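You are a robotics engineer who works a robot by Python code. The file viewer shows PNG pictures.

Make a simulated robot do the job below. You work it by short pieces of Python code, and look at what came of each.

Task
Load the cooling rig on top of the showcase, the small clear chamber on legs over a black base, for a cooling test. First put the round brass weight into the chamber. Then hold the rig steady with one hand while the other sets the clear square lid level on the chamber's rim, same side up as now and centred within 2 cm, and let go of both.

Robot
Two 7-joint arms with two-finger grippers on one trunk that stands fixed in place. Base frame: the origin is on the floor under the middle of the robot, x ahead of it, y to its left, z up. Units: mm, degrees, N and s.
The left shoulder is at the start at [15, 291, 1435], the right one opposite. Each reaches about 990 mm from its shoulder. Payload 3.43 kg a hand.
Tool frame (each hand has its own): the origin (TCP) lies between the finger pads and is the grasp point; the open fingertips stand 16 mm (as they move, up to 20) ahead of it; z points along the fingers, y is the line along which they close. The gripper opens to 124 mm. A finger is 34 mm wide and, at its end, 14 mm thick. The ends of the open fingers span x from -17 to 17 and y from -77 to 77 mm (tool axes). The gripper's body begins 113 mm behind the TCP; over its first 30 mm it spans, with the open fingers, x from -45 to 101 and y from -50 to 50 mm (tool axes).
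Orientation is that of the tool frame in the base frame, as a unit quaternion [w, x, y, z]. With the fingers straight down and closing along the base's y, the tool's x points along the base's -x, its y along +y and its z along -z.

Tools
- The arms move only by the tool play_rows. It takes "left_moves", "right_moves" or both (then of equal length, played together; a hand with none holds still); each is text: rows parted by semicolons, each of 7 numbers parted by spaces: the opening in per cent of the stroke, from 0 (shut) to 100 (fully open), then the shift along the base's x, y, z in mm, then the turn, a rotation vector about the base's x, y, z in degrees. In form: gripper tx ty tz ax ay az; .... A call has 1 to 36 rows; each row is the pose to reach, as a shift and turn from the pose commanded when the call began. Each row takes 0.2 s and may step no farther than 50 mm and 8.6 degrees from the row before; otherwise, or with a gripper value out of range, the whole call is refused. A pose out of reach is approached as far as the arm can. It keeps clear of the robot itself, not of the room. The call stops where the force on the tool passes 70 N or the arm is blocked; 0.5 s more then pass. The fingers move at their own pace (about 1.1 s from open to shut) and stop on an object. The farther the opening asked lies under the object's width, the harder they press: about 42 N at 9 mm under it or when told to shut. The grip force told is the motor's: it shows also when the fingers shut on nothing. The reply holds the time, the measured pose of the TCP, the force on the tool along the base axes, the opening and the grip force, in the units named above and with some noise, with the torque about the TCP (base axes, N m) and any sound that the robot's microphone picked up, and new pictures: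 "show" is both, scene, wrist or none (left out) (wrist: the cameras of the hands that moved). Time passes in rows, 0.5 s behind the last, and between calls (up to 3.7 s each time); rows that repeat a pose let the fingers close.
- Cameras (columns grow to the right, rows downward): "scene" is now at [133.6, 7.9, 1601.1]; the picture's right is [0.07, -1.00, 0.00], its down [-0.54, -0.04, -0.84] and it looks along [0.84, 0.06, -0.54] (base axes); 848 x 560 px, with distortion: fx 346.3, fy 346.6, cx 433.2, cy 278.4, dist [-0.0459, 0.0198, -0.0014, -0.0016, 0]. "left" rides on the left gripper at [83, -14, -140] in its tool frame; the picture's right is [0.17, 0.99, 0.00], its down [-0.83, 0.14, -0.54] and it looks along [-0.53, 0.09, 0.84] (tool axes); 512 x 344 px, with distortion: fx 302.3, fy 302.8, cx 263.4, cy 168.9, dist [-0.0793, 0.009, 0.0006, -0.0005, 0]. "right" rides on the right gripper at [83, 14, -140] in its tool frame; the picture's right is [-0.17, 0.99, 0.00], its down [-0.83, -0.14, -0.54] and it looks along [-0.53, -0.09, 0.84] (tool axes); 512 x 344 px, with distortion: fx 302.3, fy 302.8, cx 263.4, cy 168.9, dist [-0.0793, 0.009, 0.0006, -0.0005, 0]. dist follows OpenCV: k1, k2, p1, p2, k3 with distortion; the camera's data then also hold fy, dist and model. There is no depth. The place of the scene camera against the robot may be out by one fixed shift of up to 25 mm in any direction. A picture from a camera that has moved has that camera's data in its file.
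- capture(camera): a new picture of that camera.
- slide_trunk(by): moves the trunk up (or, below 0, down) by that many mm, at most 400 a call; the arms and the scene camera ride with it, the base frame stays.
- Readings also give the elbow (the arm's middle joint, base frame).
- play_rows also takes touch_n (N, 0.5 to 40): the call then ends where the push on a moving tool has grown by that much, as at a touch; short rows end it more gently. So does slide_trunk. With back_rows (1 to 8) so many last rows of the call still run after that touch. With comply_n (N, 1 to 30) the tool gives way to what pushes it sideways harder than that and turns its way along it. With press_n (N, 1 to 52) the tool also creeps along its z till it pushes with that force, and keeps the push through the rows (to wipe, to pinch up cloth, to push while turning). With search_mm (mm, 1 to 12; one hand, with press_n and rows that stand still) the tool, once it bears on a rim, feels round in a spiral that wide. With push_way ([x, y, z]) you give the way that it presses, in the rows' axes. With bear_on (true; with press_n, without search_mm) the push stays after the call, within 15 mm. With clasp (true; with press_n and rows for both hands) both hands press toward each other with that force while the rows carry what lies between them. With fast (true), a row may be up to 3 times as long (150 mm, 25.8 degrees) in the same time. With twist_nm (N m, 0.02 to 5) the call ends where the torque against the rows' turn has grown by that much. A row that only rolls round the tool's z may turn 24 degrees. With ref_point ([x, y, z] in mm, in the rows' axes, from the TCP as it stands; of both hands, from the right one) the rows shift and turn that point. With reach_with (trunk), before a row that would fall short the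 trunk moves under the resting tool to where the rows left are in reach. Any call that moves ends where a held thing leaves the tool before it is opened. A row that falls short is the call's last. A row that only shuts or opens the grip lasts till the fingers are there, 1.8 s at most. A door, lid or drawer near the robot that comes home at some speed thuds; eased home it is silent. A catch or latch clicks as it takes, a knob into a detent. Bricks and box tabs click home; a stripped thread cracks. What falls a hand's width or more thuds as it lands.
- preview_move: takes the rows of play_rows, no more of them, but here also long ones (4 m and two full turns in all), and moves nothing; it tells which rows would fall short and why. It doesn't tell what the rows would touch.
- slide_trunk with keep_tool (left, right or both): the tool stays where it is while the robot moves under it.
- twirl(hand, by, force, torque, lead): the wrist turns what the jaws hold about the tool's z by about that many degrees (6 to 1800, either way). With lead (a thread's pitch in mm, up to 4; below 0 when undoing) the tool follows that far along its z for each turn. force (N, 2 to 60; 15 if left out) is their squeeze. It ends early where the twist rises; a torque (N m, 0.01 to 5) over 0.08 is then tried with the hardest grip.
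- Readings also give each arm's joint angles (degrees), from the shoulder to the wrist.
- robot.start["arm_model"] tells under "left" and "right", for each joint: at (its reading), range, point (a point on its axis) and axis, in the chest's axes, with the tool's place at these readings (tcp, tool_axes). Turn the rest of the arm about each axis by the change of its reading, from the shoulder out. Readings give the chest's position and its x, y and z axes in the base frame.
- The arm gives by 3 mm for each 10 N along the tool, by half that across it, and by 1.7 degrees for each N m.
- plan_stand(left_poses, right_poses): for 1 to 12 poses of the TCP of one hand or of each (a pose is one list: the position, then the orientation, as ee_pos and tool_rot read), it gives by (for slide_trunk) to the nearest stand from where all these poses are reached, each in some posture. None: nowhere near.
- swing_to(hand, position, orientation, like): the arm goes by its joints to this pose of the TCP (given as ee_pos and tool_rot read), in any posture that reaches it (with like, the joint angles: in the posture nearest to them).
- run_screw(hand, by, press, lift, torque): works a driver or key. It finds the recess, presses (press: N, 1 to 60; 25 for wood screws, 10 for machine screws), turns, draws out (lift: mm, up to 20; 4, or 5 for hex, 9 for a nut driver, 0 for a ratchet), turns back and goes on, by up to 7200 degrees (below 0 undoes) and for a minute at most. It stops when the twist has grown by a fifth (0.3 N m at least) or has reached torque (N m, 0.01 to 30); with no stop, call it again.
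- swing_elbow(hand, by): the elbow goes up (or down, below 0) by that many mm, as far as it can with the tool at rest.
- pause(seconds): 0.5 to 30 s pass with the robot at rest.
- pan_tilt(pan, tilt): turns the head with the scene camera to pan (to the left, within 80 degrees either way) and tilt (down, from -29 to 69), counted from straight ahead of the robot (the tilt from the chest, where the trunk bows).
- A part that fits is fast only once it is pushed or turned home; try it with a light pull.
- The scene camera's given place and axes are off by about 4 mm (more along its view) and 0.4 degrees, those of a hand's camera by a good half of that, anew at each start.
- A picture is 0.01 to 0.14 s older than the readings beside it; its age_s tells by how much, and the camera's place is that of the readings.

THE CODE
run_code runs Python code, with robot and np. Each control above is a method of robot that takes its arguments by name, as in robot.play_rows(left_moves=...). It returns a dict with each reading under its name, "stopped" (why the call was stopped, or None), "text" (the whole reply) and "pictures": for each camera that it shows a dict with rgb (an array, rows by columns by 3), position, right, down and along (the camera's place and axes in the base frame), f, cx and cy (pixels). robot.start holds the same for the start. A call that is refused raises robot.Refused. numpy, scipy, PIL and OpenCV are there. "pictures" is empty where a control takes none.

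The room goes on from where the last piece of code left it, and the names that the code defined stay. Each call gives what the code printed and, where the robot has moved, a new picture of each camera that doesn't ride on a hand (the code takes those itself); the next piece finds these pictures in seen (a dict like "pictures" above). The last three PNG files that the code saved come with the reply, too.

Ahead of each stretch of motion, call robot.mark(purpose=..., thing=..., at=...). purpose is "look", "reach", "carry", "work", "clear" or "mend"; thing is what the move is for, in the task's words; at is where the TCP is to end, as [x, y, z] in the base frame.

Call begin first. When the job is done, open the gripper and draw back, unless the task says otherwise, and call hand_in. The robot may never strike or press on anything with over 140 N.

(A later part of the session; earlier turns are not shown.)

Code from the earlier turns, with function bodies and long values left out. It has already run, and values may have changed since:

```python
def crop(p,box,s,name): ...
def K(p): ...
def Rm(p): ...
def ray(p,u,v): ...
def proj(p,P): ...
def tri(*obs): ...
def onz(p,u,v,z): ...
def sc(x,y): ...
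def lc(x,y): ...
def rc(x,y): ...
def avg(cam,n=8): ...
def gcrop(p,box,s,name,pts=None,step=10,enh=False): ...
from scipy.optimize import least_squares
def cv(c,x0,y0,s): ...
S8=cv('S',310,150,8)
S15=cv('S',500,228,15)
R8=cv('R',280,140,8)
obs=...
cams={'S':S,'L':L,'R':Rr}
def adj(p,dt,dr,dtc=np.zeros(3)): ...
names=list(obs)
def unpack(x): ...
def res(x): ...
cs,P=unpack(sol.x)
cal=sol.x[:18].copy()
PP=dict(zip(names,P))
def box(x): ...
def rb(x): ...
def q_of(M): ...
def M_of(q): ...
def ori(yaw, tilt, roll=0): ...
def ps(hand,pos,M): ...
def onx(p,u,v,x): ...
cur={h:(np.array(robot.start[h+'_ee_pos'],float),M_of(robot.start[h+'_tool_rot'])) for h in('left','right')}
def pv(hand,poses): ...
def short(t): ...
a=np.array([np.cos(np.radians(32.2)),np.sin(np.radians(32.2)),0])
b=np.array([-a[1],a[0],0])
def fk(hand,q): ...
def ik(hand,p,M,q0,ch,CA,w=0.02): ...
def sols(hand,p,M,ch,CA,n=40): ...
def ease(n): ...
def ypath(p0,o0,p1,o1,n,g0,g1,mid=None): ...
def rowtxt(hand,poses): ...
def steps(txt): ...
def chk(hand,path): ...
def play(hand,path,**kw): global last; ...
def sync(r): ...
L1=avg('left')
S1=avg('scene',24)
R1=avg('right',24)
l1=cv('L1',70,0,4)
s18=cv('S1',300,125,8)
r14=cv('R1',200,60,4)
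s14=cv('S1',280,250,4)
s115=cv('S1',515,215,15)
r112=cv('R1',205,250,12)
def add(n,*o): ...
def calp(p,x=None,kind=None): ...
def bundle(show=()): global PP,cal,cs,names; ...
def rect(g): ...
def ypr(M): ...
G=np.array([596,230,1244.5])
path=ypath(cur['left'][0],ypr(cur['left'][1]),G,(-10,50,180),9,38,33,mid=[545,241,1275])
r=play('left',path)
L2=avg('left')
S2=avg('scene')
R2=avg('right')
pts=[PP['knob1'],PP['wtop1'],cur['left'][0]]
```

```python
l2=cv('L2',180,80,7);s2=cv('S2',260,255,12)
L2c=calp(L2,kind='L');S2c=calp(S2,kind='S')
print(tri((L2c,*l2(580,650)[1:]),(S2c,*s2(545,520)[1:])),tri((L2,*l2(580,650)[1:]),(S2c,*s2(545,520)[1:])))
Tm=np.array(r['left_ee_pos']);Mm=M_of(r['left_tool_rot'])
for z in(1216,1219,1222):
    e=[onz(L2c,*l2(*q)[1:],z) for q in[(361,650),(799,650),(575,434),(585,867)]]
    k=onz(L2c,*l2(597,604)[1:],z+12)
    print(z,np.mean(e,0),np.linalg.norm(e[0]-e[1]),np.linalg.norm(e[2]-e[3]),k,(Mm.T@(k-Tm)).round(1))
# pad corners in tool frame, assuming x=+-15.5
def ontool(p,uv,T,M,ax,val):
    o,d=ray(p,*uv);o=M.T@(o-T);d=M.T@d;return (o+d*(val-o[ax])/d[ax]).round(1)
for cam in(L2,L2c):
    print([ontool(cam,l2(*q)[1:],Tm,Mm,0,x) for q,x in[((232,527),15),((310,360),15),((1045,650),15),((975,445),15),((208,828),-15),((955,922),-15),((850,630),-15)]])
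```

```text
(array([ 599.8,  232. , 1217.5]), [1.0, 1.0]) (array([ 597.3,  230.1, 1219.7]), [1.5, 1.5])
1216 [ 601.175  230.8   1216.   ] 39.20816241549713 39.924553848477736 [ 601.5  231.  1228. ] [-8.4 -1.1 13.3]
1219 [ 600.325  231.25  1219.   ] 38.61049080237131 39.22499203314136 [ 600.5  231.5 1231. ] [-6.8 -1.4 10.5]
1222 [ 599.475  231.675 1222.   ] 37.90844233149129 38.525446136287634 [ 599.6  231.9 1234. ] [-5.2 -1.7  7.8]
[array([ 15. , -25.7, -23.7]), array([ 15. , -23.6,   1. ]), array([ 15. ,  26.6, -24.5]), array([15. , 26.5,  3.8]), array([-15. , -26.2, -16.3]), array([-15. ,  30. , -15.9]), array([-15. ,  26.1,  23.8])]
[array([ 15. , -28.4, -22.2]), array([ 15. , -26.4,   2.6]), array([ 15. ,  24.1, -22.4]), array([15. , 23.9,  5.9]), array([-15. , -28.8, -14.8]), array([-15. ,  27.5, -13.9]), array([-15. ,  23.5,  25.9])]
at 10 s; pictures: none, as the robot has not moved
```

```python
G2=G+[2.8,0,0.3];M=ori(-10,50,180)
robot.mark(purpose='reach',thing='round brass weight',at=G2.tolist())
r=play('left',[(24,G2,M),(15,G2,M),(4,G2,M)])
L3=avg('left',3);S3=avg('scene',3)
gcrop(L3,(180,80,350,230),6,'a.png')
gcrop(S3,(260,255,350,335),10,'b.png')
```

```text
clock: 11.1
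left_ee_pos: [598.7, 231.3, 1244.4]
left_tool_rot: [0.036, 0.903, -0.077, 0.42]
left_wrist_force: [0.6, 0.6, 2.4]
left_mean force: [0.24, 0.1, 2.81]
left_moment: [-0.03, 0.01, 0.0]
left_finger_gap: 16.6
left_finger_force: 34.0
left_joint angles: [134.8, 46.5, -99.1, 130.3, -71.4, -29.4, -18.1]
left_elbow: [320.5, 548.6, 1483.2]
right_ee_pos: [403.5, -69.5, 1529.4]
right_tool_rot: [-0.073, -0.001, 0.997, 0.0]
right_wrist_force: [-0.3, 0.3, 0.6]
right_mean force: [-0.1, 0.0, 0.18]
right_moment: [0.0, 0.02, -0.02]
right_finger_gap: 124.0
right_finger_force: 0.1
right_joint angles: [169.3, 8.6, -125.3, 73.1, 68.2, 115.2, -62.3]
right_elbow: [269.8, -320.0, 1689.5]
left joints allow a turn about the tool's z of: [150.0, -190.0]
trunk travel left (down, up): [-519.0, 72.0]
chest position: [36.2, 0.0, 1377.2]
chest axes: [[0.9377, 0.0, -0.3473], [0.0, 1.0, 0.0001], [0.3473, -0.0001, 0.9377]]
head pan, tilt: [4.0, 33.0]
at 11 s; pictures: scene, a.png, b.png
```

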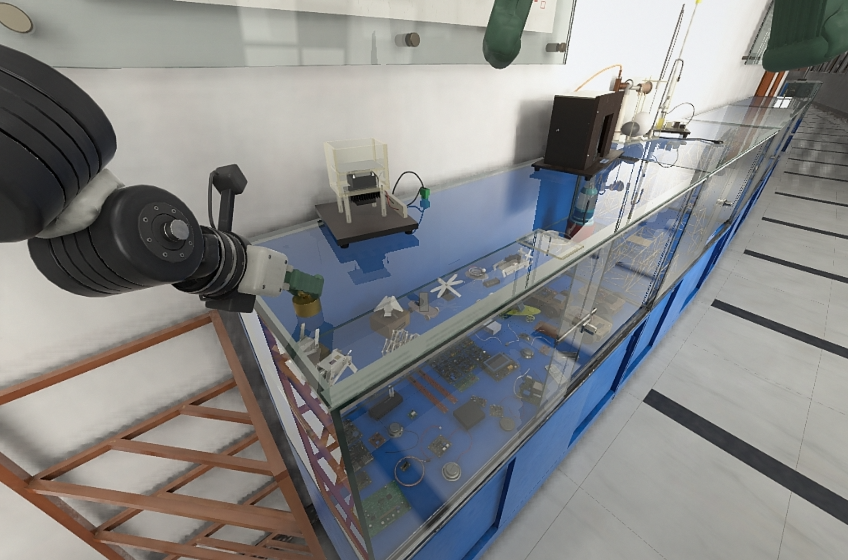

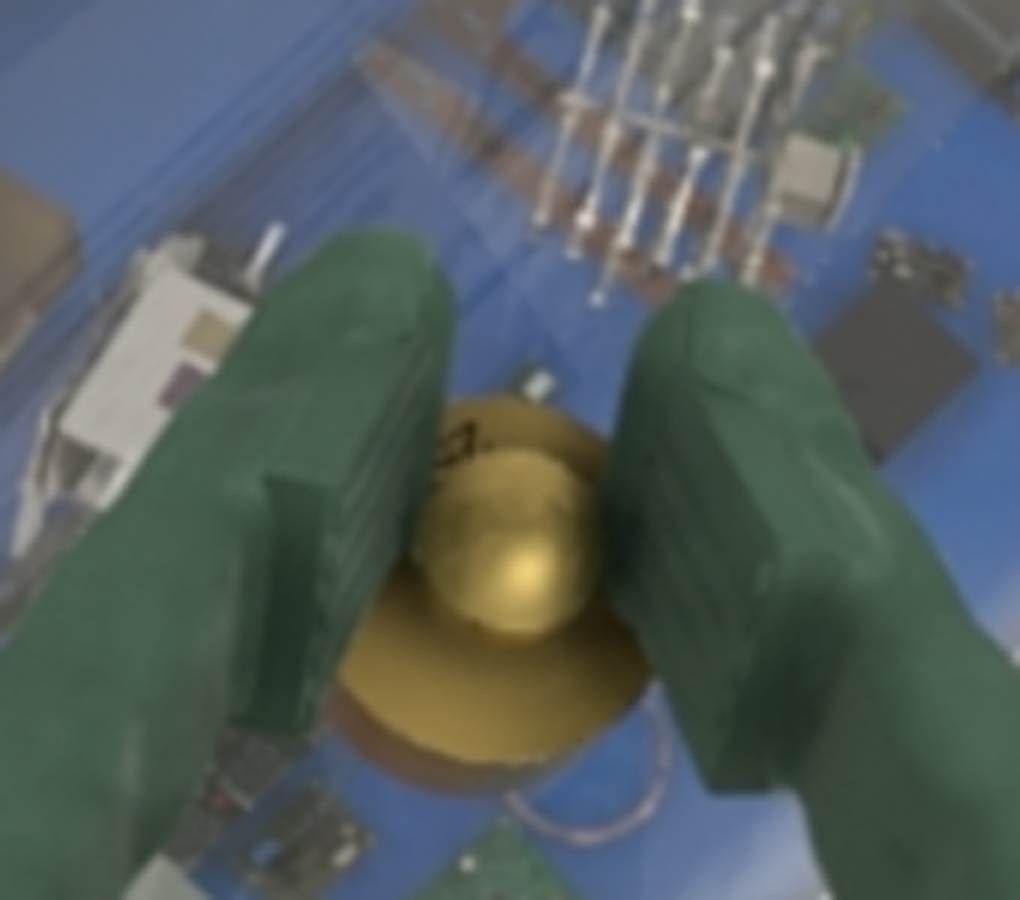

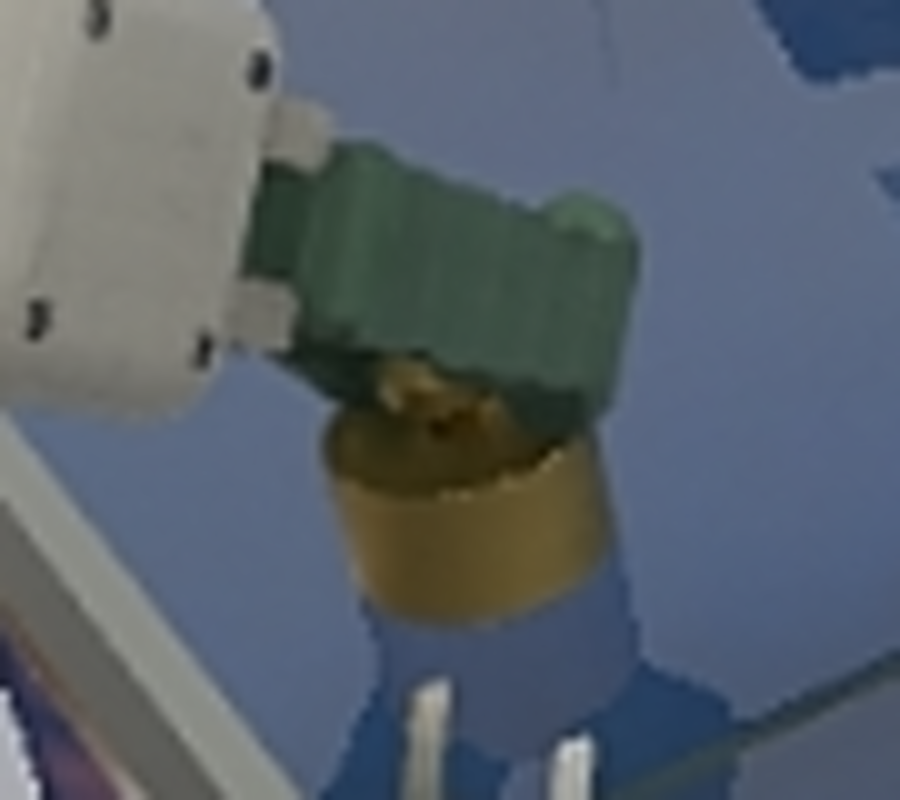

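```python
def bez(P,O,n,g0,g1=None):
    from math import comb
    g1=g0 if g1 is None else g1
    B=lambda A,s:sum(comb(len(A)-1,i)*s**i*(1-s)**(len(A)-1-i)*np.array(a,float) for i,a in enumerate(A))
    t=np.linspace(0,1,n+1)[1:];ss=0.3*t+0.7*(3*t*t-2*t**3)
    return [(g0+(g1-g0)*s,B(P,s),ori(*B(O,s))) for s in ss]
for hd in(10,18,25):
    path=bez([G2,G2+[0,0,150],[720,226,1455],[903,220,1442]],[(-10,50,180),(-15,50,180),(-5,50,180),(hd,50,180)],20,0)
    chk('left',path+[(0,[911,222.6,1432],ori(hd,50,180)),(0,[911,222.6,1376],ori(hd,50,180))])
print([p.round().tolist() for g,p,M in path])
```

```text
22 (np.float64(56.0), np.float64(2.1)) every row is in reach
22 (np.float64(56.0), np.float64(3.0)) every row is in reach
22 (np.float64(56.0), np.float64(3.7)) left hand would fall short: row 18, 21 (row 18: the arm would meet the robot's body; short by 14.0 mm and 2.0 degrees; another posture of the arm reaches the last pose; with reach_with the robot looks for a place from which the rows are in reach)
[[599.0, 230.0, 1254.0], [600.0, 230.0, 1266.0], [602.0, 230.0, 1282.0], [605.0, 230.0, 1300.0], [611.0, 230.0, 1319.0], [619.0, 229.0, 1338.0], [630.0, 229.0, 1357.0], [645.0, 228.0, 1374.0], [662.0, 228.0, 1390.0], [682.0, 227.0, 1405.0], [705.0, 227.0, 1416.0], [730.0, 226.0, 1426.0], [756.0, 225.0, 1433.0], [782.0, 224.0, 1438.0], [808.0, 223.0, 1442.0], [834.0, 222.0, 1443.0], [856.0, 222.0, 1444.0], [876.0, 221.0, 1443.0], [892.0, 220.0, 1443.0], [903.0, 220.0, 1442.0]]
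at 11 s; pictures: scene
```

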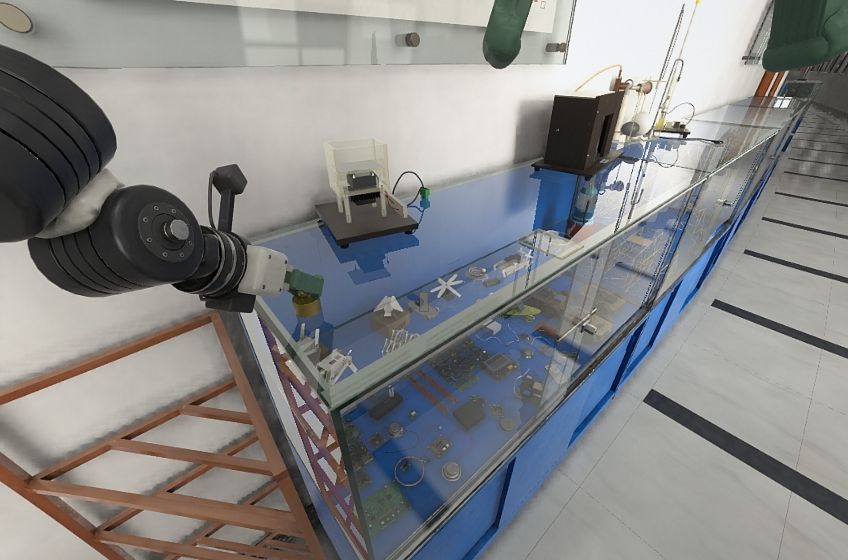

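```python
path=bez([G2,G2+[0,0,160],[720,226,1458],[908,222,1443]],[(-10,50,180),(-15,50,180),(-5,50,180),(15,50,180)],20,0)
robot.mark(purpose='carry',thing='round brass weight',at=[911,223,1380])
r=play('left',path)
L4=avg('left',12);S4_=avg('scene',12)
cams.update(L4=L4,S4=S4_)
rim=np.array([PP[n] for n in['cFL','cFR','cBR','cBL']])
gcrop(L4,(110,30,410,310),4,'a.png',proj(calp(L4,kind='L'),rim))
gcrop(S4_,(300,85,440,225),8,'b.png',proj(calp(S4_,kind='S'),rim))
```

```text
clock: 15.4
left_ee_pos: [882.8, 222.2, 1443.8]
left_tool_rot: [-0.046, 0.901, 0.098, 0.419]
left_wrist_force: [0.6, -0.4, -3.1]
left_moment: [0.0, -0.03, 0.02]
left_finger_gap: 16.6
left_finger_force: 34.5
left_joint angles: [139.3, -3.2, -115.4, 21.5, -67.1, 5.4, -50.1]
left_elbow: [393.7, 241.4, 1545.9]
left hand out of reach, approached as far as the arm can: row 19 (row 19: the arm would meet the robot's body; short by 15.0 mm and 2.0 degrees)
right_ee_pos: [402.0, -68.5, 1529.9]
right_tool_rot: [-0.073, -0.001, 0.997, 0.0]
right_wrist_force: [-0.1, 0.9, 0.5]
right_moment: [0.0, 0.01, 0.01]
right_finger_gap: 124.0
right_finger_force: 0.1
right_joint angles: [169.0, 8.5, -125.7, 73.2, 69.0, 114.9, -61.9]
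right_elbow: [269.3, -320.8, 1692.7]
left joints allow a turn about the tool's z of: [0.0, -40.0]
trunk travel left (down, up): [-519.0, 72.0]
chest position: [34.7, 0.2, 1378.0]
chest axes: [[0.9394, -0.0002, -0.3429], [0.0001, 1.0, -0.0004], [0.3429, 0.0004, 0.9394]]
head pan, tilt: [4.0, 33.0]
at 15 s; pictures: scene, a.png, b.png
```

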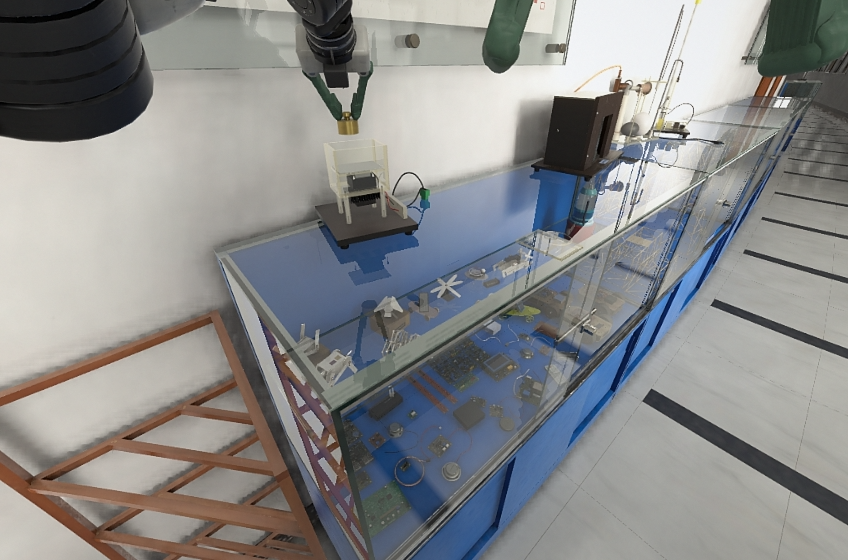

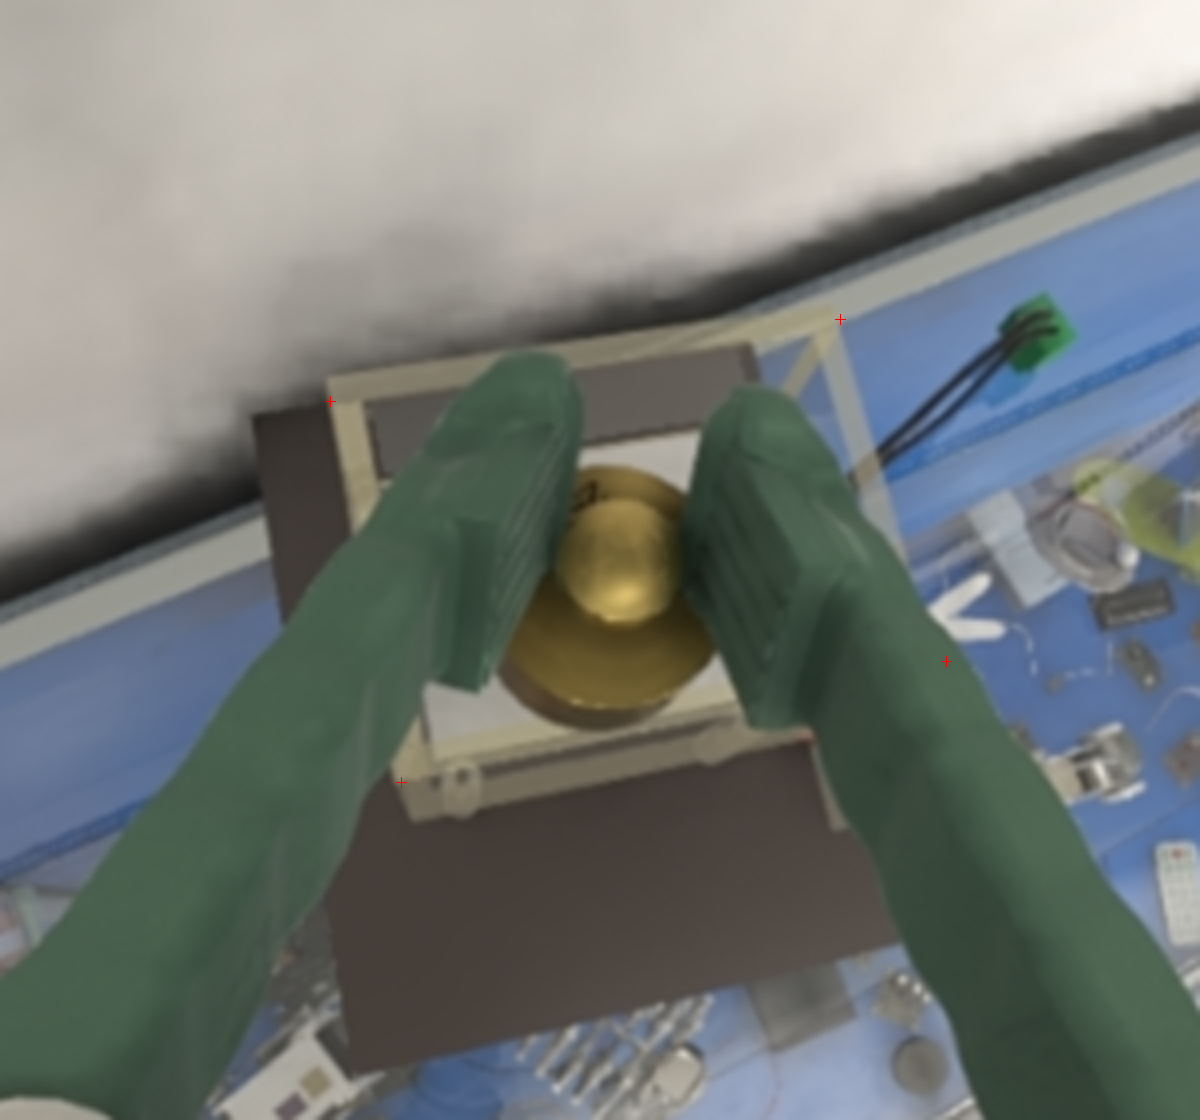

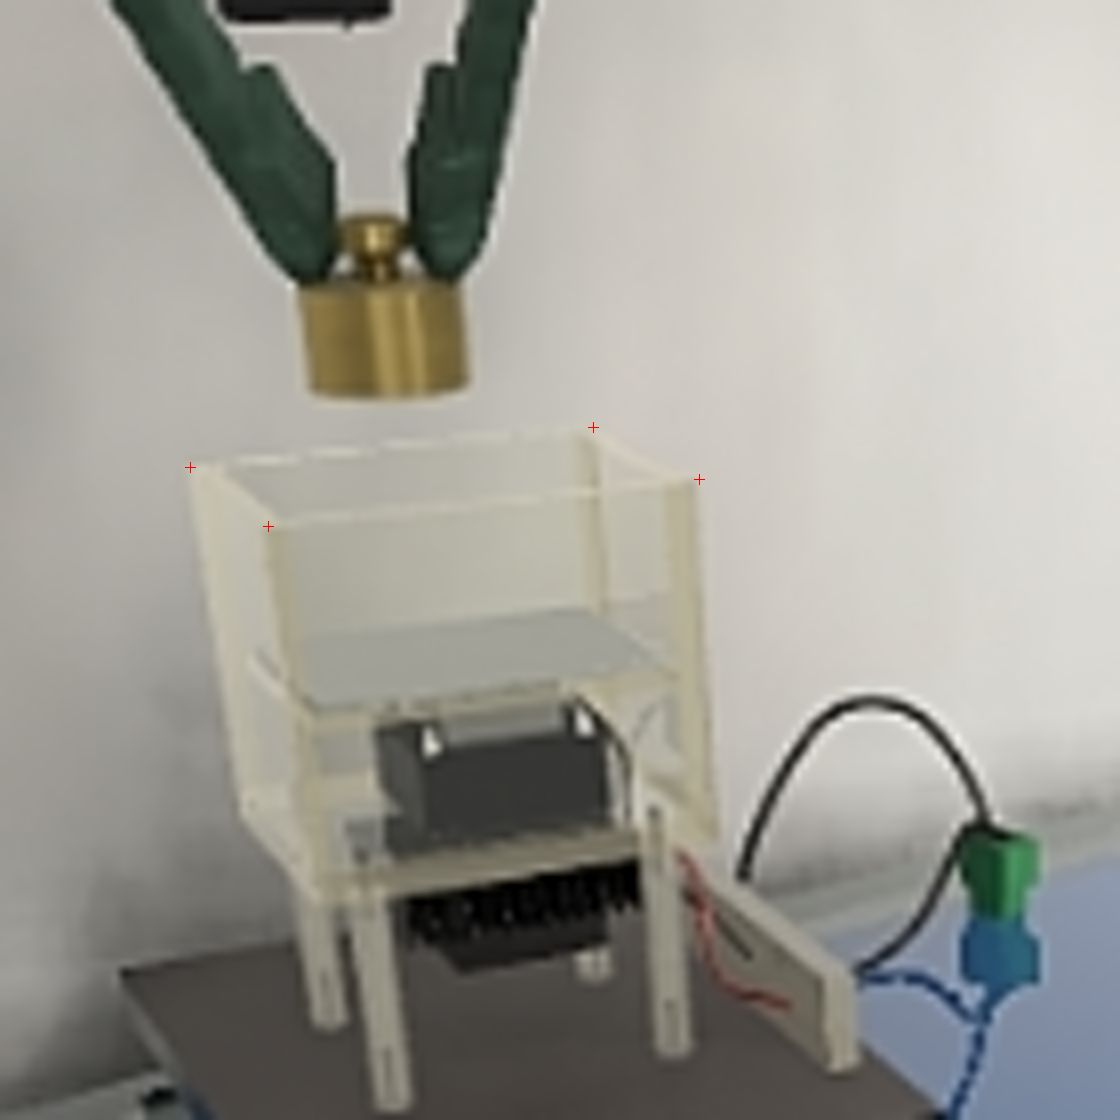

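```python
l4=cv('L4',110,30,4);s48=cv('S4',300,85,8)
add('cBL',l4(326,378),s48(187,463));add('cBR',l4(836,304),s48(591,426));add('cFL',l4(393,776),s48(264,526));add('cFR',s48(697,477))
add('bFL',l4(351,1076));add('bBL',l4(251,415),s48(117,971));add('bBR',l4(753,341));add('plug',l4(1037,335))
obs.pop('bBR')
add('wtop1',l2(580,650),s2(545,520));add('knob1',l2(597,604));add('dot',l2(836,531))
# drop pictures taken while the trunk still settled
for n in obs:
    o=[x for x in obs[n] if x[0]!='L1']
    if len(o)>=2: obs[n]=o
bundle(['cFL','cFR','cBR','cBL','bFL','bFR','bBL','plate','wtop1','cnear'])
rect(['cFL','cFR','cBR','cBL']);rect(['lidN','lidR','lidF','lidL'])
zr=PP['cFL'][2]
print([onz(cs['L4'],*l4(*q)[1:],zr) for q in[(326,378),(360,398),(836,304),(818,332),(393,776),(420,748)]])
C=np.mean([PP[n] for n in['cFL','cFR','cBR','cBL']],0)
def onvert(p,uv,xy):
    o,d=ray(p,*uv);t=((np.array(xy[:2])-o[:2])@d[:2])/(d[:2]@d[:2]);return (o+t*d).round(1)
print('floor',onvert(cs['S4'],s48(318,712)[1:],PP['cFL']+a*6-b*6),onvert(cs['S4'],s48(585,610)[1:],PP['cBR']-a*6+b*6))
T=cur['left'][0];print(T,ypr(cur['left'][1]),[onvert(cs['S4'],s48(*q)[1:],T) for q in[(388,388),(382,282),(374,213)]])
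for hd in(0,5,9,12):
    path=bez([T,[905,222,1440],[C[0],C[1],1430],[C[0],C[1],1392]],[ypr(cur['left'][1]),(hd,50,180),(hd,50,180),(hd+3,50,180)],8,0)
    chk('left',path+[(0,[C[0],C[1],1375],path[-1][2])])
```

```text
[  8.03  10.35 -14.08  -0.15   0.08   0.87  -0.35  -0.23   0.15  -1.71   0.31   1.34   0.07   0.13   0.3    2.94  -0.68   1.18   0.11   0.07   0.44] 49.59388863525408
bFL [ 779.9  240.7 1226.3] [0.9 0.5 1.7] 0.9
bFR [ 868.1   96.  1226.5] [2.2 0.8 1.9] 0.8
bBL [ 952.9  347.6 1226.3] [1.1 0.7 1.8] 0.6
cnear [ 429.9  145.1 1197.5] [1.3 1.2 2.6] 0.9
wtop1 [ 597.3  231.4 1221.4] [0.9 0.5 1.9] 0.3
cBL [ 915.3  289.1 1376.1] [0.9 0.6 1.7] 0.7
cBR [ 971.2  198.6 1376.1] [1.1 0.6 1.7] 0.3
cFR [ 904.8  157.5 1376.4] [1.2 0.6 1.7] 0.3
cFL [ 848.8  248.  1376.2] [0.8 0.4 1.7] 0.5
plate [ 897.1  126.3 1226.5] [2.1 0.9 1.9] 0.7
[ 910.   223.3 1376.2] 106.4 78.1 31.7
[ 836.7 -171.8 1209. ] 82.4 105.0 45.3
[array([ 915.3,  288.9, 1376.2]), array([ 913.9,  281.2, 1376.2]), array([ 971.1,  198.7, 1376.2]), array([ 963.2,  200.5, 1376.2]), array([ 848.8,  248. , 1376.2]), array([ 855.1,  245.4, 1376.2])]
floor [ 857.5  245.  1330.7] [ 962.4  202.6 1329.9]
[ 882.8  222.2 1443.8] [ 12.47268507  49.88532803 180.05759167] [array([ 881.7,  225.8, 1400.6]), array([ 882.1,  224.4, 1423.8]), array([ 882.1,  224.4, 1438.4])]
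9 (np.float64(17.0), np.float64(3.3)) every row is in reach
9 (np.float64(17.0), np.float64(2.0)) left hand would fall short: row 2, 3, 4 (row 2: the arm would meet the robot's body; short by 8.0 mm and 2.0 degrees; another posture of the arm reaches the last pose; with reach_with the robot looks for a place from which the rows are in reach)
9 (np.float64(17.0), np.float64(0.9)) left hand would fall short: row 1, 2, 3, 4, 5, 6, 7, 8 (row 1: the arm would meet the robot's body; short by 4.0 mm and 1.0 degrees; another posture of the arm reaches the last pose; with reach_with the robot looks for a place from which the rows are in reach)
9 (np.float64(17.0), np.float64(0.8)) left hand would fall short: row 1, 2, 3, 4, 5, 6, 7, 8, 9 (row 1: the arm would meet the robot's body; short by 4.0 mm and 0.0 degrees; another posture of the arm reaches the last pose; with reach_with the robot looks for a place from which the rows are in reach)
at 15 s; pictures: scene
```

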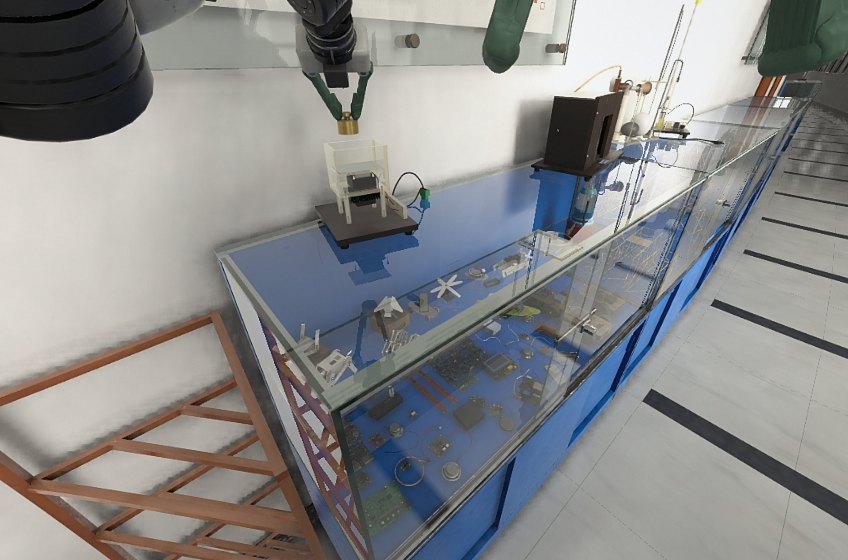

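```python
ang=31.7;a=np.array([np.cos(np.radians(ang)),np.sin(np.radians(ang)),0]);b=np.array([-a[1],a[0],0])
Tm=np.array(last['left_ee_pos']);Mm=M_of(last['left_tool_rot'])
# outline of fingers (lower face) from the scene picture
for q in[(110,0),(205,145),(270,250),(315,283),(335,160),(533,5),(510,130),(487,245),(450,283),(408,155)]:
    print(q,ontool(cs['S4'],s48(*q)[1:],Tm,Mm,0,-15))
def fingers(extra):
    pts=[]
    for z in np.arange(-100,19,1.):
        yo=np.interp(z,[-108,-20,8,14,18],[47,33.5,26,23,18])+extra*(z+108)/118
        xo=np.interp(z,[-108,-22,-20,12,18],[15,15,17,17,13])
        for sy in(-1,1):
            for x in np.linspace(-xo,xo,35): pts.append([x,sy*(yo-(3 if abs(x)>14 else 0)),z])
    return np.array(pts)
def clear(T,M,extra):
    P=T+fingers(extra)@M.T;P=P[P[:,2]<C[2]+.5]-C
    if not len(P):return None
    return np.round([33.5+(P@a).min(),33.5-(P@a).max(),47.5+(P@b).min(),47.5-(P@b).max()],1)
ch=np.array(last['chest position']);CA=np.array(last['chest axes']).T;qn=np.array(last['left_joint angles'])
for hd in(0,10,15,20,25,30):
    Tt=np.array([C[0],C[1],1375]);M=ori(hd,50,180)
    q,e=ik('left',Tt,M,qn,ch,CA)
    path=bez([T,[908,222,1442],[C[0],C[1],1430],Tt],[ypr(cur['left'][1]),(-3,50,180),(0,50,180),(hd,50,180)],12,0)
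    print(hd,clear(Tt,M,0),clear(Tt,M,3),q.round(),round(e,1));chk('left',path)
```

```text
(110, 0) [-15.  -42.8 -83.4]
(205, 145) [-15.  -33.  -37.9]
(270, 250) [-15.  -25.6   0.1]
(315, 283) [-15.  -17.5  13.2]
(335, 160) [-15.   -6.7 -32. ]
(533, 5) [-15.   38.9 -80.7]
(510, 130) [-15.   31.3 -41.3]
(487, 245) [-15.   22.8  -0.2]
(450, 283) [-15.   13.1  14.4]
(408, 155) [-15.    8.9 -33.3]
0 [-5.   4.7 17.6  6.8] [-6.2  3.1 15.   4.9] [ 135.    8. -112.   38.  -55.    3.  -55.] 0.0
12 (np.float64(10.7), np.float64(2.6)) every row is in reach
10 [-2.3  6.1 18.9  7.9] [-3.2  4.9 16.   5.8] [ 134.    1. -113.   27.  -60.    1.  -49.] 0.0
12 (np.float64(10.7), np.float64(2.6)) every row is in reach
15 [-0.6  7.1 19.3  8.9] [-1.2  6.2 16.5  6.7] [ 132.   -7. -124.   15.  -61.    9.  -45.] 0.0
12 (np.float64(10.7), np.float64(2.8)) every row is in reach
20 [ 1.5  8.2 19.6 10.2] [ 1.   7.5 16.8  8. ] [ 132.  -11. -146.   16.  -57.   25.  -28.] 2.1
12 (np.float64(10.7), np.float64(3.7)) left hand would fall short: row 9, 12 (row 9: the arm would meet the robot's body; short by 10.0 mm and 3.0 degrees; another posture of the arm reaches the last pose; with reach_with the robot looks for a place from which the rows are in reach)
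25 [ 3.7  9.4 17.2 11.7] [ 3.5  9.  15.   9.5] [ 132.  -13. -146.   16.  -60.   22.  -25.] 11.8
12 (np.float64(10.7), np.float64(4.7)) left hand would fall short: row 8, 10, 11, 12 (row 8: the arm would meet the robot's body; short by 7.0 mm and 3.0 degrees; another posture of the arm reaches the last pose; with reach_with the robot looks for a place from which the rows are in reach)
30 [ 6.2 10.8 15.  13.6] [ 6.2 10.7 12.7 11.3] [ 132.  -14. -146.   16.  -62.   20.  -22.] 22.3
12 (np.float64(10.7), np.float64(5.6)) left hand would fall short: row 7, 10, 11, 12 (row 7: the arm would meet the robot's body; short by 3.0 mm and 1.0 degrees; another posture of the arm reaches the last pose; with reach_with the robot looks for a place from which the rows are in reach)
at 15 s; pictures: scene
```

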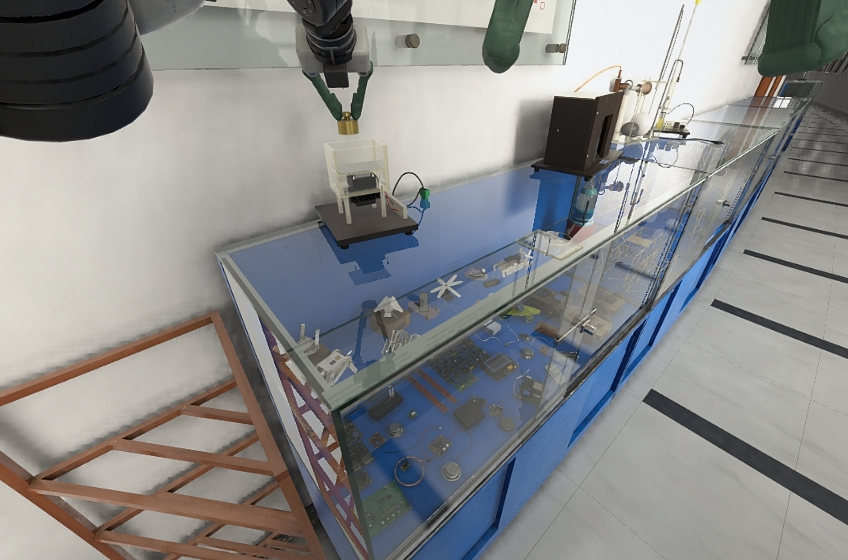

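```python
Tt=C+a*3.5;Tt[2]=1396
for hd in(15,13,11,9):
    path=bez([T,[910,224,1442],[Tt[0],Tt[1],1432],Tt],[ypr(cur['left'][1]),(-3,50,180),(-1,50,180),(hd,50,180)],9,0)
    t=robot.preview_move(left_moves=rowtxt('left',path+[(0,Tt-[0,0,22],ori(15,50,180))]))['text'];print(hd,t)
    if t.startswith('every'):break
if t.startswith('every'):
    robot.mark(purpose='carry',thing='round brass weight',at=[float(Tt[0]),float(Tt[1]),1375])
    r=play('left',path)
    L5=avg('left',8);S5=avg('scene',8)
    rim=np.array([PP[n] for n in['cFL','cFR','cBR','cBL']])
    gcrop(L5,(110,30,410,310),4,'a.png',proj(calp(L5,kind='L'),rim))
    gcrop(S5,(300,85,440,225),8,'b.png',proj(calp(S5,kind='S'),rim))
```

```text
15 left hand would fall short: row 7 (row 7: the arm would meet the robot's body; short by 10.0 mm and 4.0 degrees; another posture of the arm reaches the last pose; with reach_with the robot looks for a place from which the rows are in reach)
13 left hand would fall short: row 7 (row 7: the arm would meet the robot's body; short by 6.0 mm and 2.0 degrees; another posture of the arm reaches the last pose; with reach_with the robot looks for a place from which the rows are in reach)
11 left hand would fall short: row 8 (row 8: the arm would meet the robot's body; short by 9.0 mm and 3.0 degrees; another posture of the arm reaches the last pose; with reach_with the robot looks for a place from which the rows are in reach)
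9 every row is in reach
clock: 17.7
left_ee_pos: [913.9, 226.1, 1395.7]
left_tool_rot: [-0.033, 0.903, 0.07, 0.422]
left_wrist_force: [0.5, 0.4, -2.5]
left_moment: [-0.01, 0.02, 0.04]
left_finger_gap: 16.6
left_finger_force: 34.2
left_joint angles: [134.4, -2.8, -117.0, 18.8, -60.3, 7.4, -53.1]
left_elbow: [409.8, 242.3, 1514.0]
right_ee_pos: [404.5, -69.4, 1530.2]
right_tool_rot: [-0.073, -0.001, 0.997, 0.0]
right_wrist_force: [-0.2, -0.2, -0.1]
right_moment: [0.0, 0.0, 0.03]
right_finger_gap: 124.0
right_finger_force: 0.1
right_joint angles: [169.1, 8.6, -125.5, 73.2, 68.6, 115.1, -62.1]
right_elbow: [269.3, -320.8, 1692.7]
left joints allow a turn about the tool's z of: [140.0, 0.0]
trunk travel left (down, up): [-519.0, 72.0]
chest position: [35.8, 0.2, 1377.6]
chest axes: [[0.9385, 0.0, -0.3452], [0.0, 1.0, 0.0001], [0.3452, -0.0001, 0.9385]]
head pan, tilt: [4.0, 33.0]
at 18 s; pictures: scene, a.png, b.png
```

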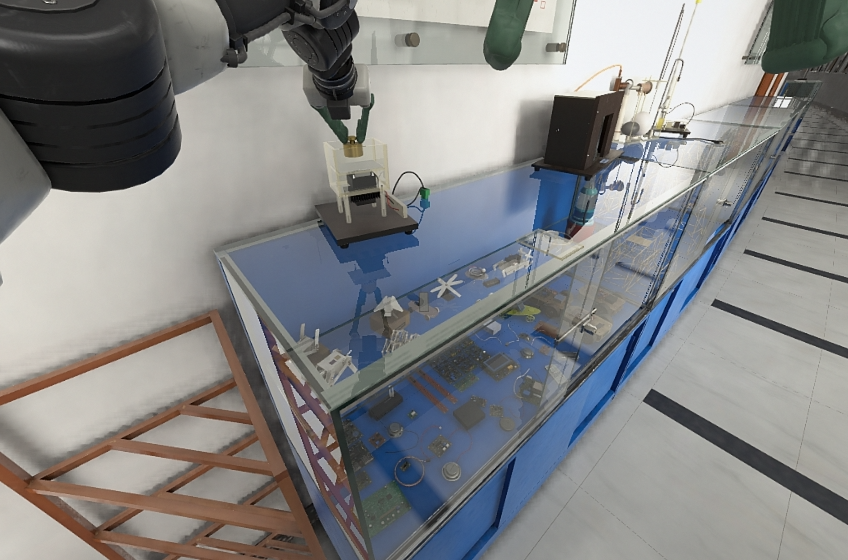

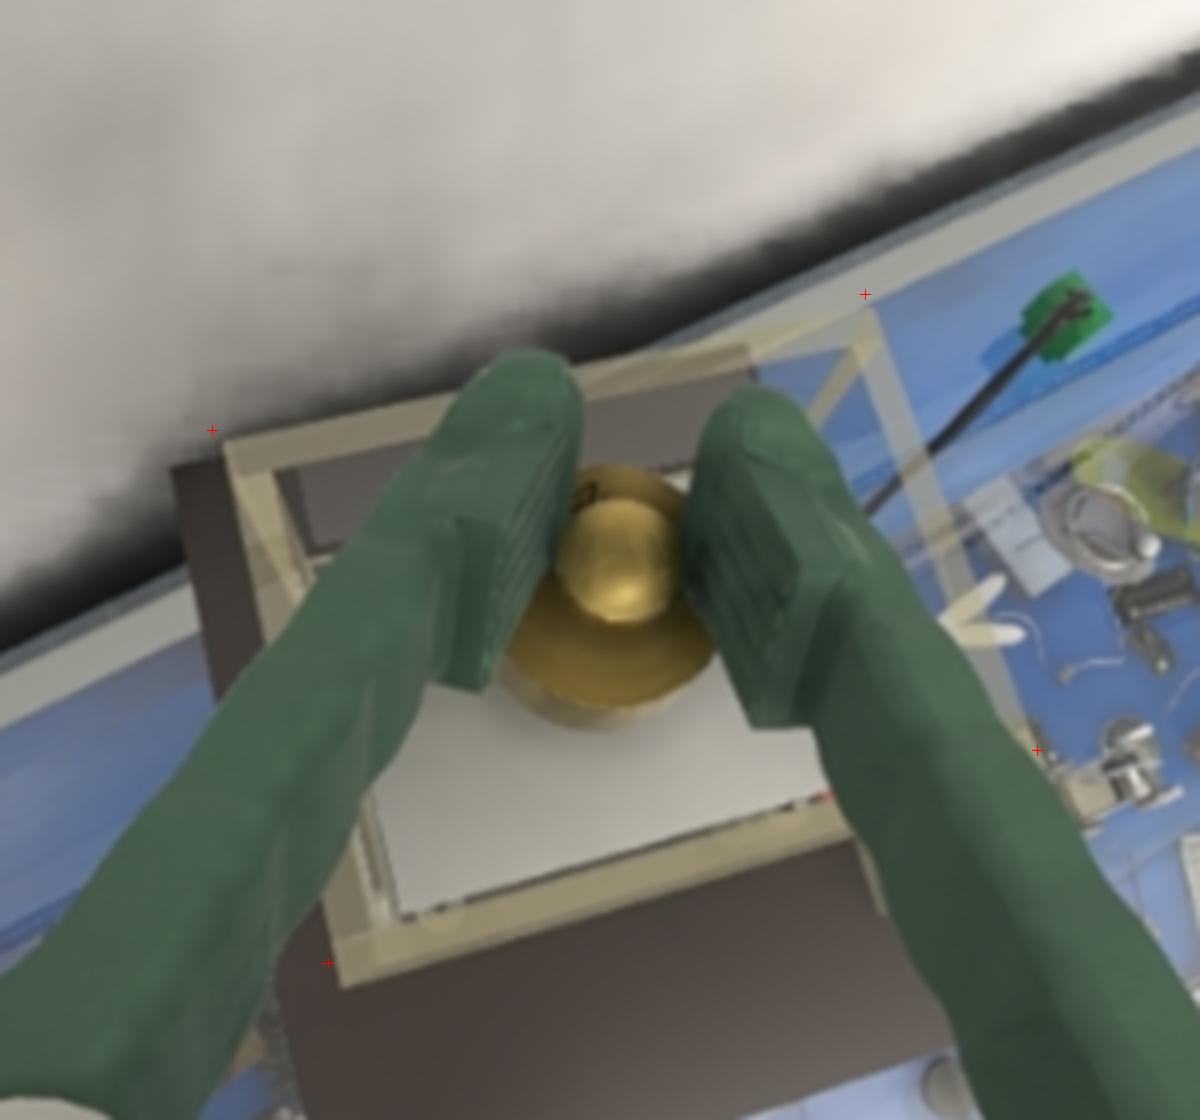

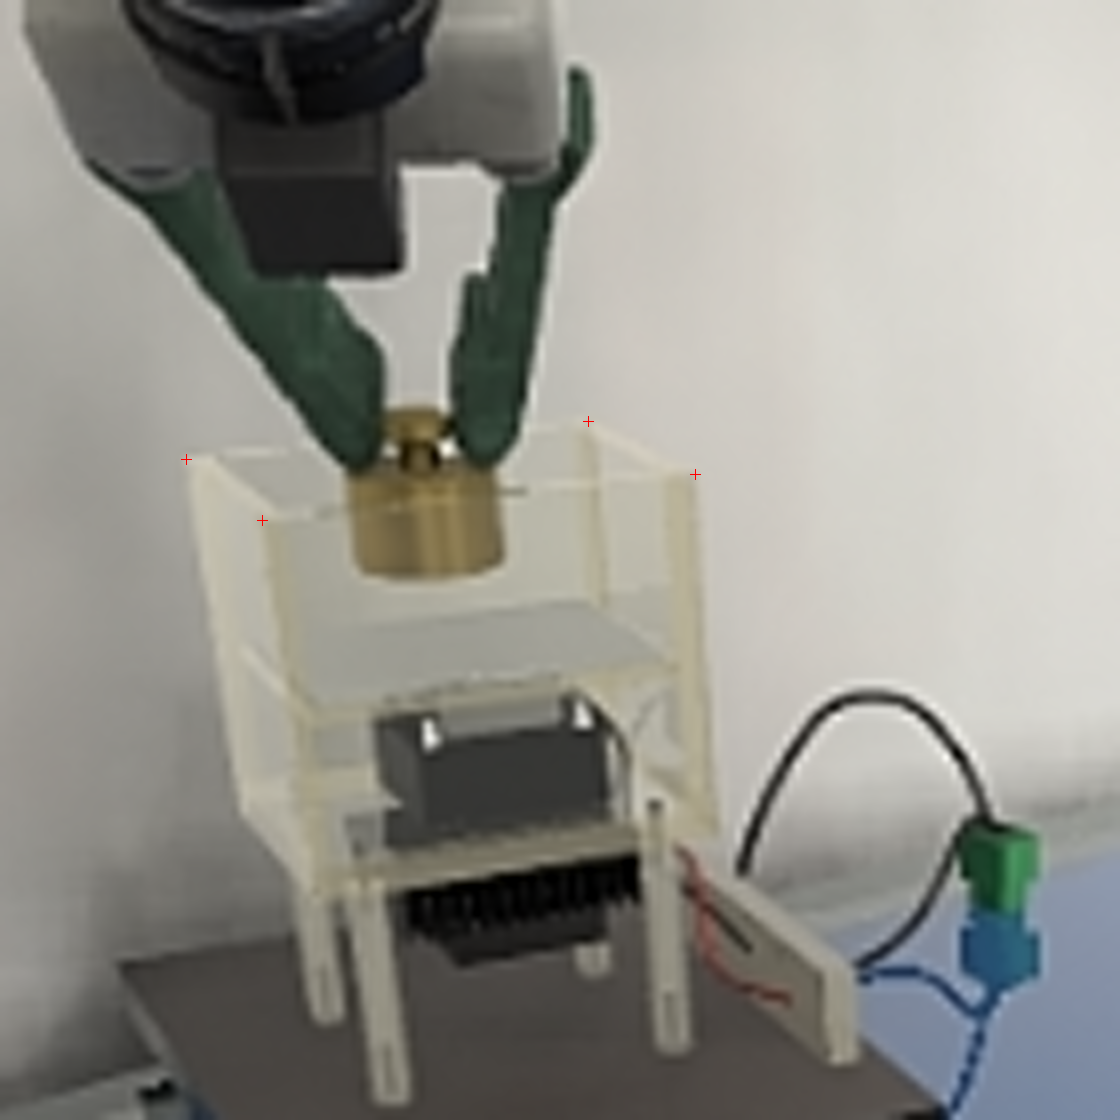

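```python
cams.update(L5=L5,S5=S5);l5=cv('L5',110,30,4)
L5c=calp(L5,kind='L')
for cam in(L5c,L5):
    c=[onz(cam,*l5(*q)[1:],1376.2) for q in[(222,443),(873,305),(343,990)]]
    C5=(c[1]+c[2])/2;print(c,C5,np.linalg.norm(c[0]-c[1]),np.linalg.norm(c[0]-c[2]),(np.array(last['left_ee_pos'])-C5)@a,(np.array(last['left_ee_pos'])-C5)@b)
T=cur['left'][0];Te=T-a*2.0;Te[2]=1370
path=[(0,T+(Te-T)*np.array([min(1,2*s),min(1,2*s),s]),ori(9+8*min(1,s*1.2),50,180)) for s in np.linspace(0,1,9)[1:]]
t=robot.preview_move(left_moves=rowtxt('left',path))['text'];print(t)
```

```text
[array([ 913.8,  287. , 1376.2]), array([ 969.6,  197. , 1376.2]), array([ 846.1,  245. , 1376.2])] [ 907.85  221.   1376.2 ] 105.89447577659567 79.66988138562772 7.827312632484034 1.1600331690754604
[array([ 915.3,  285.7, 1376.2]), array([ 971.3,  194.5, 1376.2]), array([ 846.7,  243.7, 1376.2])] [ 909.   219.1 1376.2] 107.02074565242012 80.43606156444999 7.847275993683707 3.3808666757142585
every row is in reach
at 18 s; pictures: scene
```

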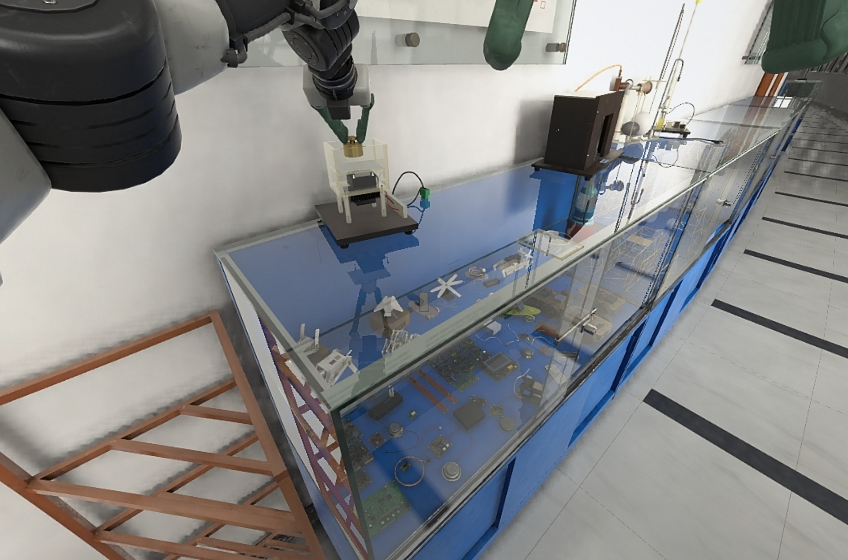

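```python
Te=T-a*3.8-b*1.5;Te[2]=1370
path=[(0,T+(Te-T)*np.array([min(1,2*s),min(1,2*s),s]),ori(9+8*min(1,s*1.2),50,180)) for s in [.15,.32,.48,.6,.7,.77,.83,.89,.95,1]]
t=robot.preview_move(left_moves=rowtxt('left',path))['text'];print(t)
if t.startswith('every'):
    r=play('left',path,touch_n=2.5)
    L6=avg('left',8);S6_=avg('scene',8)
    gcrop(L6,(110,30,410,310),4,'a.png',proj(calp(L6,kind='L'),rim))
    gcrop(S6_,(300,85,440,225),8,'b.png',proj(calp(S6_,kind='S'),rim))
```

```text
every row is in reach
clock: 20.2
left_ee_pos: [911.9, 222.7, 1375.7]
left_tool_rot: [-0.058, 0.899, 0.126, 0.417]
left_wrist_force: [1.2, 0.1, 1.1]
left_moment: [0.11, -0.08, -0.01]
left_finger_gap: 16.6
left_finger_force: 34.1
left_joint angles: [138.0, -6.6, -142.9, 27.3, -53.2, 21.1, -26.9]
left_elbow: [406.3, 224.5, 1516.7]
right_ee_pos: [404.9, -70.7, 1527.0]
right_tool_rot: [-0.074, -0.001, 0.997, -0.001]
right_wrist_force: [0.0, -0.4, 0.1]
right_moment: [-0.03, 0.0, 0.0]
right_finger_gap: 124.0
right_finger_force: 0.1
right_joint angles: [169.4, 8.7, -124.6, 73.0, 67.5, 115.7, -62.4]
right_elbow: [271.3, -323.5, 1684.7]
left joints allow a turn about the tool's z of: [150.0, 0.0]
trunk travel left (down, up): [-515.0, 76.0]
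chest position: [38.3, -0.9, 1373.3]
chest axes: [[0.9349, 0.0, -0.3549], [0.0, 1.0, 0.0], [0.3549, 0.0, 0.9349]]
head pan, tilt: [4.0, 33.0]
stopped in row 6 (left hand): the force on the tool changed by as much as was asked; the commanded pose now lies on the row's line, as far along as the tool got
at 20 s; pictures: scene, a.png, b.png
```

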